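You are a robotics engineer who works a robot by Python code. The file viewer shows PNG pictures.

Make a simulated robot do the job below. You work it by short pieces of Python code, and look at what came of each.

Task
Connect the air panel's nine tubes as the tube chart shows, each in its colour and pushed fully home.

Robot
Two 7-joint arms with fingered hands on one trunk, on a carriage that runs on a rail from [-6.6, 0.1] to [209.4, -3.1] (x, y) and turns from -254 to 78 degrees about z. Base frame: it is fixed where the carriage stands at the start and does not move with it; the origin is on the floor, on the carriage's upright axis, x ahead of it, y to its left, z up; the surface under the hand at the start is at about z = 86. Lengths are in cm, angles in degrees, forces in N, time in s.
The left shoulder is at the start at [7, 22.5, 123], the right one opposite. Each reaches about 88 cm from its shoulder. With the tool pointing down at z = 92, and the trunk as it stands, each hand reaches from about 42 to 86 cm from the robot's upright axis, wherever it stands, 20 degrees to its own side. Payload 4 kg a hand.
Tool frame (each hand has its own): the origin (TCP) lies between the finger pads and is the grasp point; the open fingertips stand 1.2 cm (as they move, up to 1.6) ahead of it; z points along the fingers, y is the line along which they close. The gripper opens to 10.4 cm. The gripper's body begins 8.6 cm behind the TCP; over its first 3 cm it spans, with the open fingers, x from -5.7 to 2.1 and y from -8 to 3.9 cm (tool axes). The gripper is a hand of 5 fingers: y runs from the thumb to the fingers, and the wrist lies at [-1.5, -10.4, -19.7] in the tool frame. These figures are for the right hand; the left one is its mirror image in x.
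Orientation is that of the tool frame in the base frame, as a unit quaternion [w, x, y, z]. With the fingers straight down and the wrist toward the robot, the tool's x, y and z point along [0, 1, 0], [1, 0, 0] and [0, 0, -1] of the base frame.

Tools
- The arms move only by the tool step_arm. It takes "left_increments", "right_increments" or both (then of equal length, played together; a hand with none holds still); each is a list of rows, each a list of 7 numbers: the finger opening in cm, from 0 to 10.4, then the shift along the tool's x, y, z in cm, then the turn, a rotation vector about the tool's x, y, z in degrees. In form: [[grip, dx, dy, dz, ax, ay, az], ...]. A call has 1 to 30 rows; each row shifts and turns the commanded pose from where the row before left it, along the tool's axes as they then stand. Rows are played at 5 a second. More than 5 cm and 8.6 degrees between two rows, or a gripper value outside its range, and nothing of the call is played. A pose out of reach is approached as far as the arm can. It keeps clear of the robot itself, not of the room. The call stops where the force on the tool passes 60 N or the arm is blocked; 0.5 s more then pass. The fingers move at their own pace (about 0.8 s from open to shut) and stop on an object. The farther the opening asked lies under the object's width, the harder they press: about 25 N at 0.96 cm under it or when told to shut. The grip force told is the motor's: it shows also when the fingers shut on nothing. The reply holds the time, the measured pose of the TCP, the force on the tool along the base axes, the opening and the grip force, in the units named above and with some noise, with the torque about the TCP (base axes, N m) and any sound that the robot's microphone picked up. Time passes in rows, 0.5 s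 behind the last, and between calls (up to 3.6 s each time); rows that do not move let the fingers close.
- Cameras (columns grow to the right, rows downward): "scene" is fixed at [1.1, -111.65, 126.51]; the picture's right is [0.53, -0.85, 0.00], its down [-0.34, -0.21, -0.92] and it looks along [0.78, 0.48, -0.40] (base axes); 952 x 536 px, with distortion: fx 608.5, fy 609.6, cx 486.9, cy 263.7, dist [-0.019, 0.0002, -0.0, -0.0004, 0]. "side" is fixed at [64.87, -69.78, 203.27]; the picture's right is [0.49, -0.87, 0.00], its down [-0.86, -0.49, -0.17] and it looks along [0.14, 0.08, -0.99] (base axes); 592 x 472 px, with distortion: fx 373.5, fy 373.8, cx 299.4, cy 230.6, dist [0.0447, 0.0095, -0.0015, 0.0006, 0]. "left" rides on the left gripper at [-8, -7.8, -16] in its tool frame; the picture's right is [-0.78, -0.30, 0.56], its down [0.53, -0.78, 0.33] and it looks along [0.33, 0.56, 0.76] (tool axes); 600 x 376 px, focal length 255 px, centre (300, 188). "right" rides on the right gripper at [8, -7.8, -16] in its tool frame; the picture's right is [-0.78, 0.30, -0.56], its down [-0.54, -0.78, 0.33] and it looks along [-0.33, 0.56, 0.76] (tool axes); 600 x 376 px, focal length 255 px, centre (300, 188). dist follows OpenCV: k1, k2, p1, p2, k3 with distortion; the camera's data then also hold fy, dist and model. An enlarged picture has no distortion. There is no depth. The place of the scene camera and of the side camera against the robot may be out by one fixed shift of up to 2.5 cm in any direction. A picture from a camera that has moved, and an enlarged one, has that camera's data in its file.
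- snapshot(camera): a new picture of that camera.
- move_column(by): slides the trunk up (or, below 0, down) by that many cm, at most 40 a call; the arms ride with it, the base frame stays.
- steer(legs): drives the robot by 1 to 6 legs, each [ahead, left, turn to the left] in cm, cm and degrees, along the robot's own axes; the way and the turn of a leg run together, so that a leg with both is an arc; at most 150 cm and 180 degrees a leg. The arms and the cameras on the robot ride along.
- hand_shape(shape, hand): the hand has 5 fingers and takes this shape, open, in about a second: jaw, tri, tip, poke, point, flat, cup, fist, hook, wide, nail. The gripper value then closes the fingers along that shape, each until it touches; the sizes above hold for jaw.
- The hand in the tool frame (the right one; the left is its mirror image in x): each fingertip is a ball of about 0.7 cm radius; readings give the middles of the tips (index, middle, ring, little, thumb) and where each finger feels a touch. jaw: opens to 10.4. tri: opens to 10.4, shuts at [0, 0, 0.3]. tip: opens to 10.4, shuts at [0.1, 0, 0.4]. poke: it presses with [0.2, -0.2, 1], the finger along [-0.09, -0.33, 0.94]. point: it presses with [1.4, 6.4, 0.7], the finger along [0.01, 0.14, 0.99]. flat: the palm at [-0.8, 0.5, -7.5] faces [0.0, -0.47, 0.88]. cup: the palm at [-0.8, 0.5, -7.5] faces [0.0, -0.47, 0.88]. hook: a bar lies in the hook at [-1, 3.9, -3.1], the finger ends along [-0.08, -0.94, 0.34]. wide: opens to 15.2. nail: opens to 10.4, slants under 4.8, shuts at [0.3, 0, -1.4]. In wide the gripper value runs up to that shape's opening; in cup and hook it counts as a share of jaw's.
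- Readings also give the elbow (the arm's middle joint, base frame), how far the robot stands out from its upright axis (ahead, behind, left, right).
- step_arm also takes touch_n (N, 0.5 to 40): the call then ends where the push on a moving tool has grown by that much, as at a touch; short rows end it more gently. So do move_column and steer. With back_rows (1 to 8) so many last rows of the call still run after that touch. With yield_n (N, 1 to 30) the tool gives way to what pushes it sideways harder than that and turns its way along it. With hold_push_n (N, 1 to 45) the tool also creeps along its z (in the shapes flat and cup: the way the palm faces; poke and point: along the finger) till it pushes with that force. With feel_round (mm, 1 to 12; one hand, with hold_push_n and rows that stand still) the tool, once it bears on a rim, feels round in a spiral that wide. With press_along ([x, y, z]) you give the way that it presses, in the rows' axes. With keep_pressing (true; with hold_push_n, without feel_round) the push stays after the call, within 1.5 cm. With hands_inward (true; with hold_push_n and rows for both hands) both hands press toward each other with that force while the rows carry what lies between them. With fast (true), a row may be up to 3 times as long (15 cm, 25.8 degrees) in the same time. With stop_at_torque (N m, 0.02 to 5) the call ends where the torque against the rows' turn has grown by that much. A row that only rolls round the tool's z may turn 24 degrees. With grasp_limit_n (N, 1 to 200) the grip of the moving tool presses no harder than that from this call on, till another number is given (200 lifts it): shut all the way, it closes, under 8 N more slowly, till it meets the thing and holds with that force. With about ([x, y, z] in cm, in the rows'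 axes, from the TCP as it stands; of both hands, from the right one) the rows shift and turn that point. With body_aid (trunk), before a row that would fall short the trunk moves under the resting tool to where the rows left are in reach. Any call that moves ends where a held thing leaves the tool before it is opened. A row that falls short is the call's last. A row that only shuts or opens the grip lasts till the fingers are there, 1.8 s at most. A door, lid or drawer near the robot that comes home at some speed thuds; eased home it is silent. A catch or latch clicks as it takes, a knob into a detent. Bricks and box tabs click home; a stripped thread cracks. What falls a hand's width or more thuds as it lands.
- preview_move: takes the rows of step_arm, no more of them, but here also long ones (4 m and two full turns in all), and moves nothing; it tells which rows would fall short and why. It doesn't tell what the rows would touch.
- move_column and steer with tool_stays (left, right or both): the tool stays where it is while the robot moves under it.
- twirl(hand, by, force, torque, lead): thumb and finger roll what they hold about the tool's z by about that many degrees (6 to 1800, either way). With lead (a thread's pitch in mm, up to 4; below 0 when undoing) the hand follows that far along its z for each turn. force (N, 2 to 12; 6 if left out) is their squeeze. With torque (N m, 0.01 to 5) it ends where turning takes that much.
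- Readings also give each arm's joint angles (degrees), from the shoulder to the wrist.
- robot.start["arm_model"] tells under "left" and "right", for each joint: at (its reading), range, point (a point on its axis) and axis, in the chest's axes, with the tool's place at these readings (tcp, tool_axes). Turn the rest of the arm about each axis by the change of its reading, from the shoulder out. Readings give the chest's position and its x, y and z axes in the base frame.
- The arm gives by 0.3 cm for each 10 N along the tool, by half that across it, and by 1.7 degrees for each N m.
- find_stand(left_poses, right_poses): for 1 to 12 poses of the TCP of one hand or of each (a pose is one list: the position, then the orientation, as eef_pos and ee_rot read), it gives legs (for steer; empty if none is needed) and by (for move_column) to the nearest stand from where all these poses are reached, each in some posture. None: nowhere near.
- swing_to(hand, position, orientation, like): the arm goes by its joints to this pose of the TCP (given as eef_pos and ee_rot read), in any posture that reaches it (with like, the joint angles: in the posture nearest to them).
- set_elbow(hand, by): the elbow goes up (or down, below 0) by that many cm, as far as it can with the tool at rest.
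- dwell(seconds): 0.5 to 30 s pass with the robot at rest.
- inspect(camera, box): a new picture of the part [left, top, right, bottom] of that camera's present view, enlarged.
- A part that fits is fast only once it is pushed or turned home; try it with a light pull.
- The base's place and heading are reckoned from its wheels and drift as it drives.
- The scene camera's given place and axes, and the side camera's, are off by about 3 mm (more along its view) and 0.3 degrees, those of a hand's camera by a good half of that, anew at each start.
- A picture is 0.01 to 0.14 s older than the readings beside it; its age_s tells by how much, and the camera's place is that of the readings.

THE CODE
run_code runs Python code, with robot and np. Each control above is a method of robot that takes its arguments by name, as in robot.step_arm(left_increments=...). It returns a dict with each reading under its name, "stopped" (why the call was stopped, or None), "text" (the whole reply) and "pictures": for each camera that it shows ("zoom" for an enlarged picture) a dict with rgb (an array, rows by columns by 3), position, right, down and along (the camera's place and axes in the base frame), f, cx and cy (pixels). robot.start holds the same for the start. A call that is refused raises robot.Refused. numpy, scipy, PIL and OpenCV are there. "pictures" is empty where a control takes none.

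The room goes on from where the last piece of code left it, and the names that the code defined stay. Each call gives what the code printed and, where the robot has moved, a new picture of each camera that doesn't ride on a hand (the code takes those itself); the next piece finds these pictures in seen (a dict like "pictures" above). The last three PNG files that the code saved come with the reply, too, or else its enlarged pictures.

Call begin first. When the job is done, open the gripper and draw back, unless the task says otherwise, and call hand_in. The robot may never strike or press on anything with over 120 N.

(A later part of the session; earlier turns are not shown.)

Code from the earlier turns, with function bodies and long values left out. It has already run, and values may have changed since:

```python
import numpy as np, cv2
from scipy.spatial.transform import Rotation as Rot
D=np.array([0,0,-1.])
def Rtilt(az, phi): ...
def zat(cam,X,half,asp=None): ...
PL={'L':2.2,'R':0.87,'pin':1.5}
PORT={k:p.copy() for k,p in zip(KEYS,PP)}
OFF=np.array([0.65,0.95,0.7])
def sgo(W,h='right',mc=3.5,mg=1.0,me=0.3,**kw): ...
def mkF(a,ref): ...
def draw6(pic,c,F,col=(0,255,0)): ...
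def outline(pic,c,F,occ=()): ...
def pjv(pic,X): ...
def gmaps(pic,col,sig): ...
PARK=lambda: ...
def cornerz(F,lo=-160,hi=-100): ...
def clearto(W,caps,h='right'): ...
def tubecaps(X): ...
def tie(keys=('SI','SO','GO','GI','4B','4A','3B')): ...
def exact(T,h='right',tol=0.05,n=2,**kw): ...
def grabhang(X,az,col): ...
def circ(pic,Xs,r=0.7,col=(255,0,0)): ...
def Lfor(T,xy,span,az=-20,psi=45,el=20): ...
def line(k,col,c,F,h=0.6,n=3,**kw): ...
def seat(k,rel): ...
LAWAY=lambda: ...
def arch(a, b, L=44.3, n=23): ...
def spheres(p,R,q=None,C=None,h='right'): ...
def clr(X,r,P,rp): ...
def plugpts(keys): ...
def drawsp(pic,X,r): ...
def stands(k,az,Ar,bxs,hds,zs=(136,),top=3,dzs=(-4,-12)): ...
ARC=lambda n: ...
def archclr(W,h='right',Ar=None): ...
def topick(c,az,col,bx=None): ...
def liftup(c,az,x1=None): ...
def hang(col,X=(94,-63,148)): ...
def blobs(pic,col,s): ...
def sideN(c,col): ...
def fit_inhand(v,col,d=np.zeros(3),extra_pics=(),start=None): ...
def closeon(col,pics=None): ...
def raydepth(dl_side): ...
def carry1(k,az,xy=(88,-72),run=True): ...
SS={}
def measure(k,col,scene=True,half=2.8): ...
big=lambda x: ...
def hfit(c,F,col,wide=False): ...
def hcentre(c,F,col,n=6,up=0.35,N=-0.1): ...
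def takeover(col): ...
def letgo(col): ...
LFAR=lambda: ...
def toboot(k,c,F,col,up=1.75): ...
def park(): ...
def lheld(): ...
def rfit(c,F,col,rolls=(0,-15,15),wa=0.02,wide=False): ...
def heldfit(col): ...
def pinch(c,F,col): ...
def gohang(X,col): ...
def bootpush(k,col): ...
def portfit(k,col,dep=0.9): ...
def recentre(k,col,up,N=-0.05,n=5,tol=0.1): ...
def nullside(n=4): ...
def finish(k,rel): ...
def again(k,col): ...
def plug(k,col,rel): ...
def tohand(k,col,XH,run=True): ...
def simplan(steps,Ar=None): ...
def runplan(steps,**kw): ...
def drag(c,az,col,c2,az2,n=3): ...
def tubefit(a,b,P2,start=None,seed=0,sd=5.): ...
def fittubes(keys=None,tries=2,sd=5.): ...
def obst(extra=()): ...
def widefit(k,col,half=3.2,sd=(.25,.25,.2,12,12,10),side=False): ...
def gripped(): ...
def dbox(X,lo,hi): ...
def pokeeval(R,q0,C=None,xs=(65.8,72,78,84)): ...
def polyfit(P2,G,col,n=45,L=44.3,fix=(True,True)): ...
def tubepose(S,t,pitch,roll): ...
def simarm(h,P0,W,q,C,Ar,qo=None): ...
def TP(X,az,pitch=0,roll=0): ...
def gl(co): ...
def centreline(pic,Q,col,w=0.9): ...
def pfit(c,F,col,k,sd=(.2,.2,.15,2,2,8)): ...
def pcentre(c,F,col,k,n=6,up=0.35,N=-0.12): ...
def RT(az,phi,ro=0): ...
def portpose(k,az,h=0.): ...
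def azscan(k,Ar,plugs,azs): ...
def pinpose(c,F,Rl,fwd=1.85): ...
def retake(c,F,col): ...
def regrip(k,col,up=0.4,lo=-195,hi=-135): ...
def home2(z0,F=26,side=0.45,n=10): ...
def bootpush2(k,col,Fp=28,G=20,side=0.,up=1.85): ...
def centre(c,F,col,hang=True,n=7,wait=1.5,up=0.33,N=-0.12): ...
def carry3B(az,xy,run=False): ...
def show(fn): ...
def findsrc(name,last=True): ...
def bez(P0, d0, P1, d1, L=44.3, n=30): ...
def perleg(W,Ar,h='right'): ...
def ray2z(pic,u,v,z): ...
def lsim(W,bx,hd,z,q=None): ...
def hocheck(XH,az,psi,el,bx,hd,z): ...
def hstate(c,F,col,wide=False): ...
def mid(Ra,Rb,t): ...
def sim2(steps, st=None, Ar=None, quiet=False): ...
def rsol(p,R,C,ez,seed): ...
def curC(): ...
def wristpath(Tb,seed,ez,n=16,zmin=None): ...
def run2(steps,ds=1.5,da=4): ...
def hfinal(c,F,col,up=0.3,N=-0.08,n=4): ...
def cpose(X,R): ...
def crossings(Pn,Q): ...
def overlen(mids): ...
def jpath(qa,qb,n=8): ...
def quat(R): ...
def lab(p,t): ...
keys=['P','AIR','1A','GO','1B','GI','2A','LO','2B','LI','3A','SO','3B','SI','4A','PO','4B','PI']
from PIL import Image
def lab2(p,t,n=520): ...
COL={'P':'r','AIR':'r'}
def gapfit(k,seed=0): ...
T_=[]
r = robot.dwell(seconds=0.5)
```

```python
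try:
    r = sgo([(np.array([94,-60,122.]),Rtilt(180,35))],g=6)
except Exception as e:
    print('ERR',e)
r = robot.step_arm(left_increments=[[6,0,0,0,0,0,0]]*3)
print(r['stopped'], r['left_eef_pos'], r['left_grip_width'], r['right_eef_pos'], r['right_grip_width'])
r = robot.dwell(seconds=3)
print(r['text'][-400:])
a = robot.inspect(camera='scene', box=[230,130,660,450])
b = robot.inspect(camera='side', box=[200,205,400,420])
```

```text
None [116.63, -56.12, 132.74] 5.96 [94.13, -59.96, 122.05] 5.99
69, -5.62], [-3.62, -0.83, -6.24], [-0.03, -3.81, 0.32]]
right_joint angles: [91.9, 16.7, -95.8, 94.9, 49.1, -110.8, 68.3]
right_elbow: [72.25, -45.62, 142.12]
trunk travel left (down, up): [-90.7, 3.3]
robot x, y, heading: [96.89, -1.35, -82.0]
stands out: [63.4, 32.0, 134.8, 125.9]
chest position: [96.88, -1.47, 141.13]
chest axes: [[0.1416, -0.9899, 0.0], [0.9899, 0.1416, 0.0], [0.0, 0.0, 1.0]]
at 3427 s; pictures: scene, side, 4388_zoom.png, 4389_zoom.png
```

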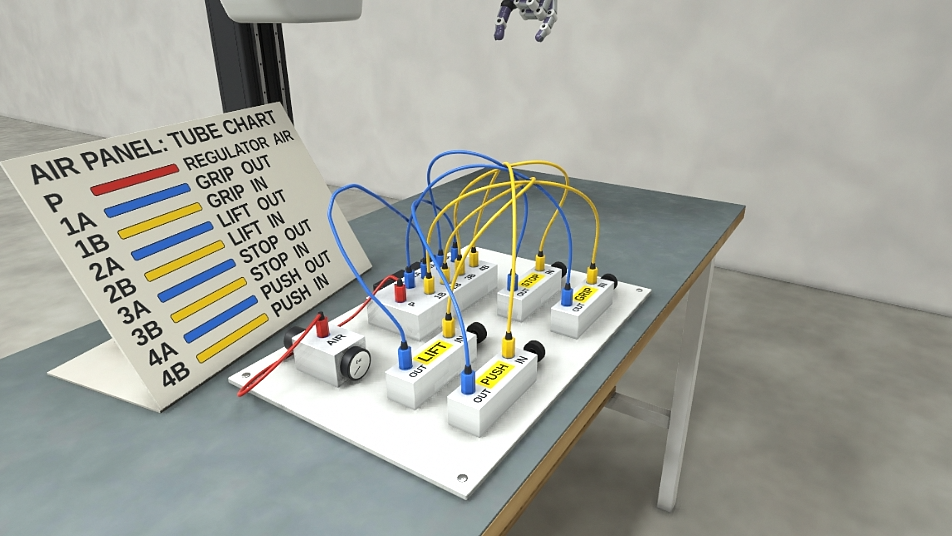

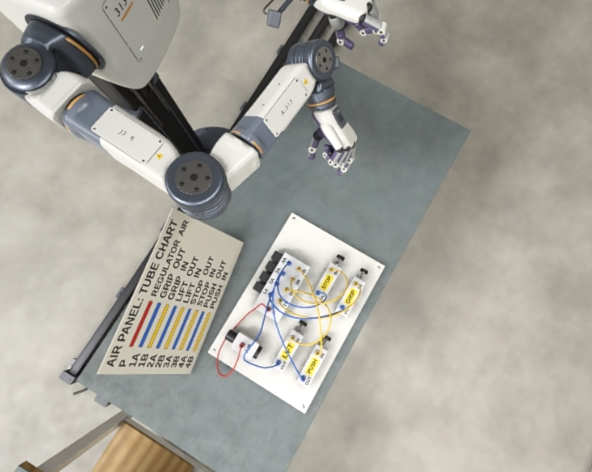

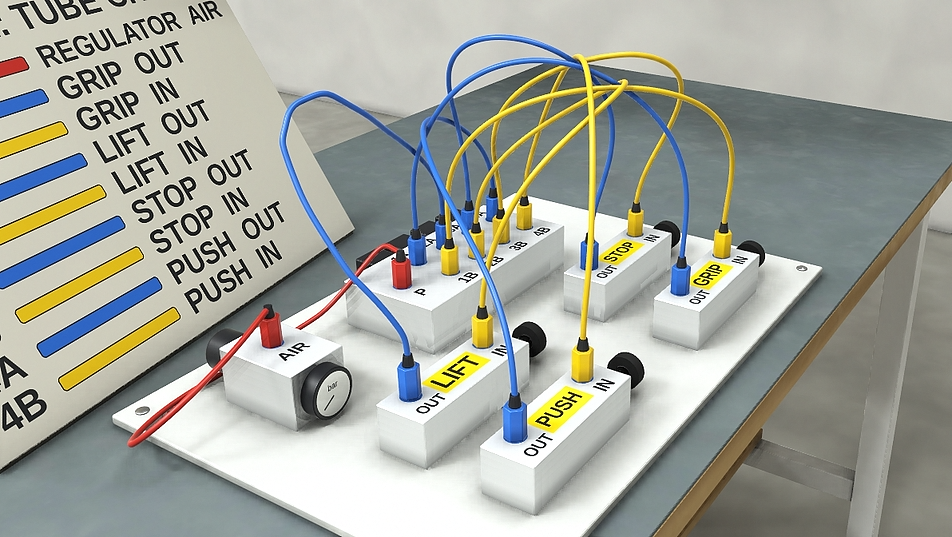

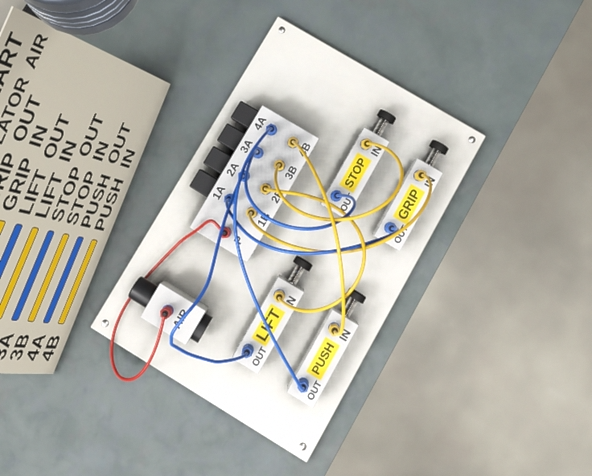

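Request:
hand_in()

```text
Handed in.
```

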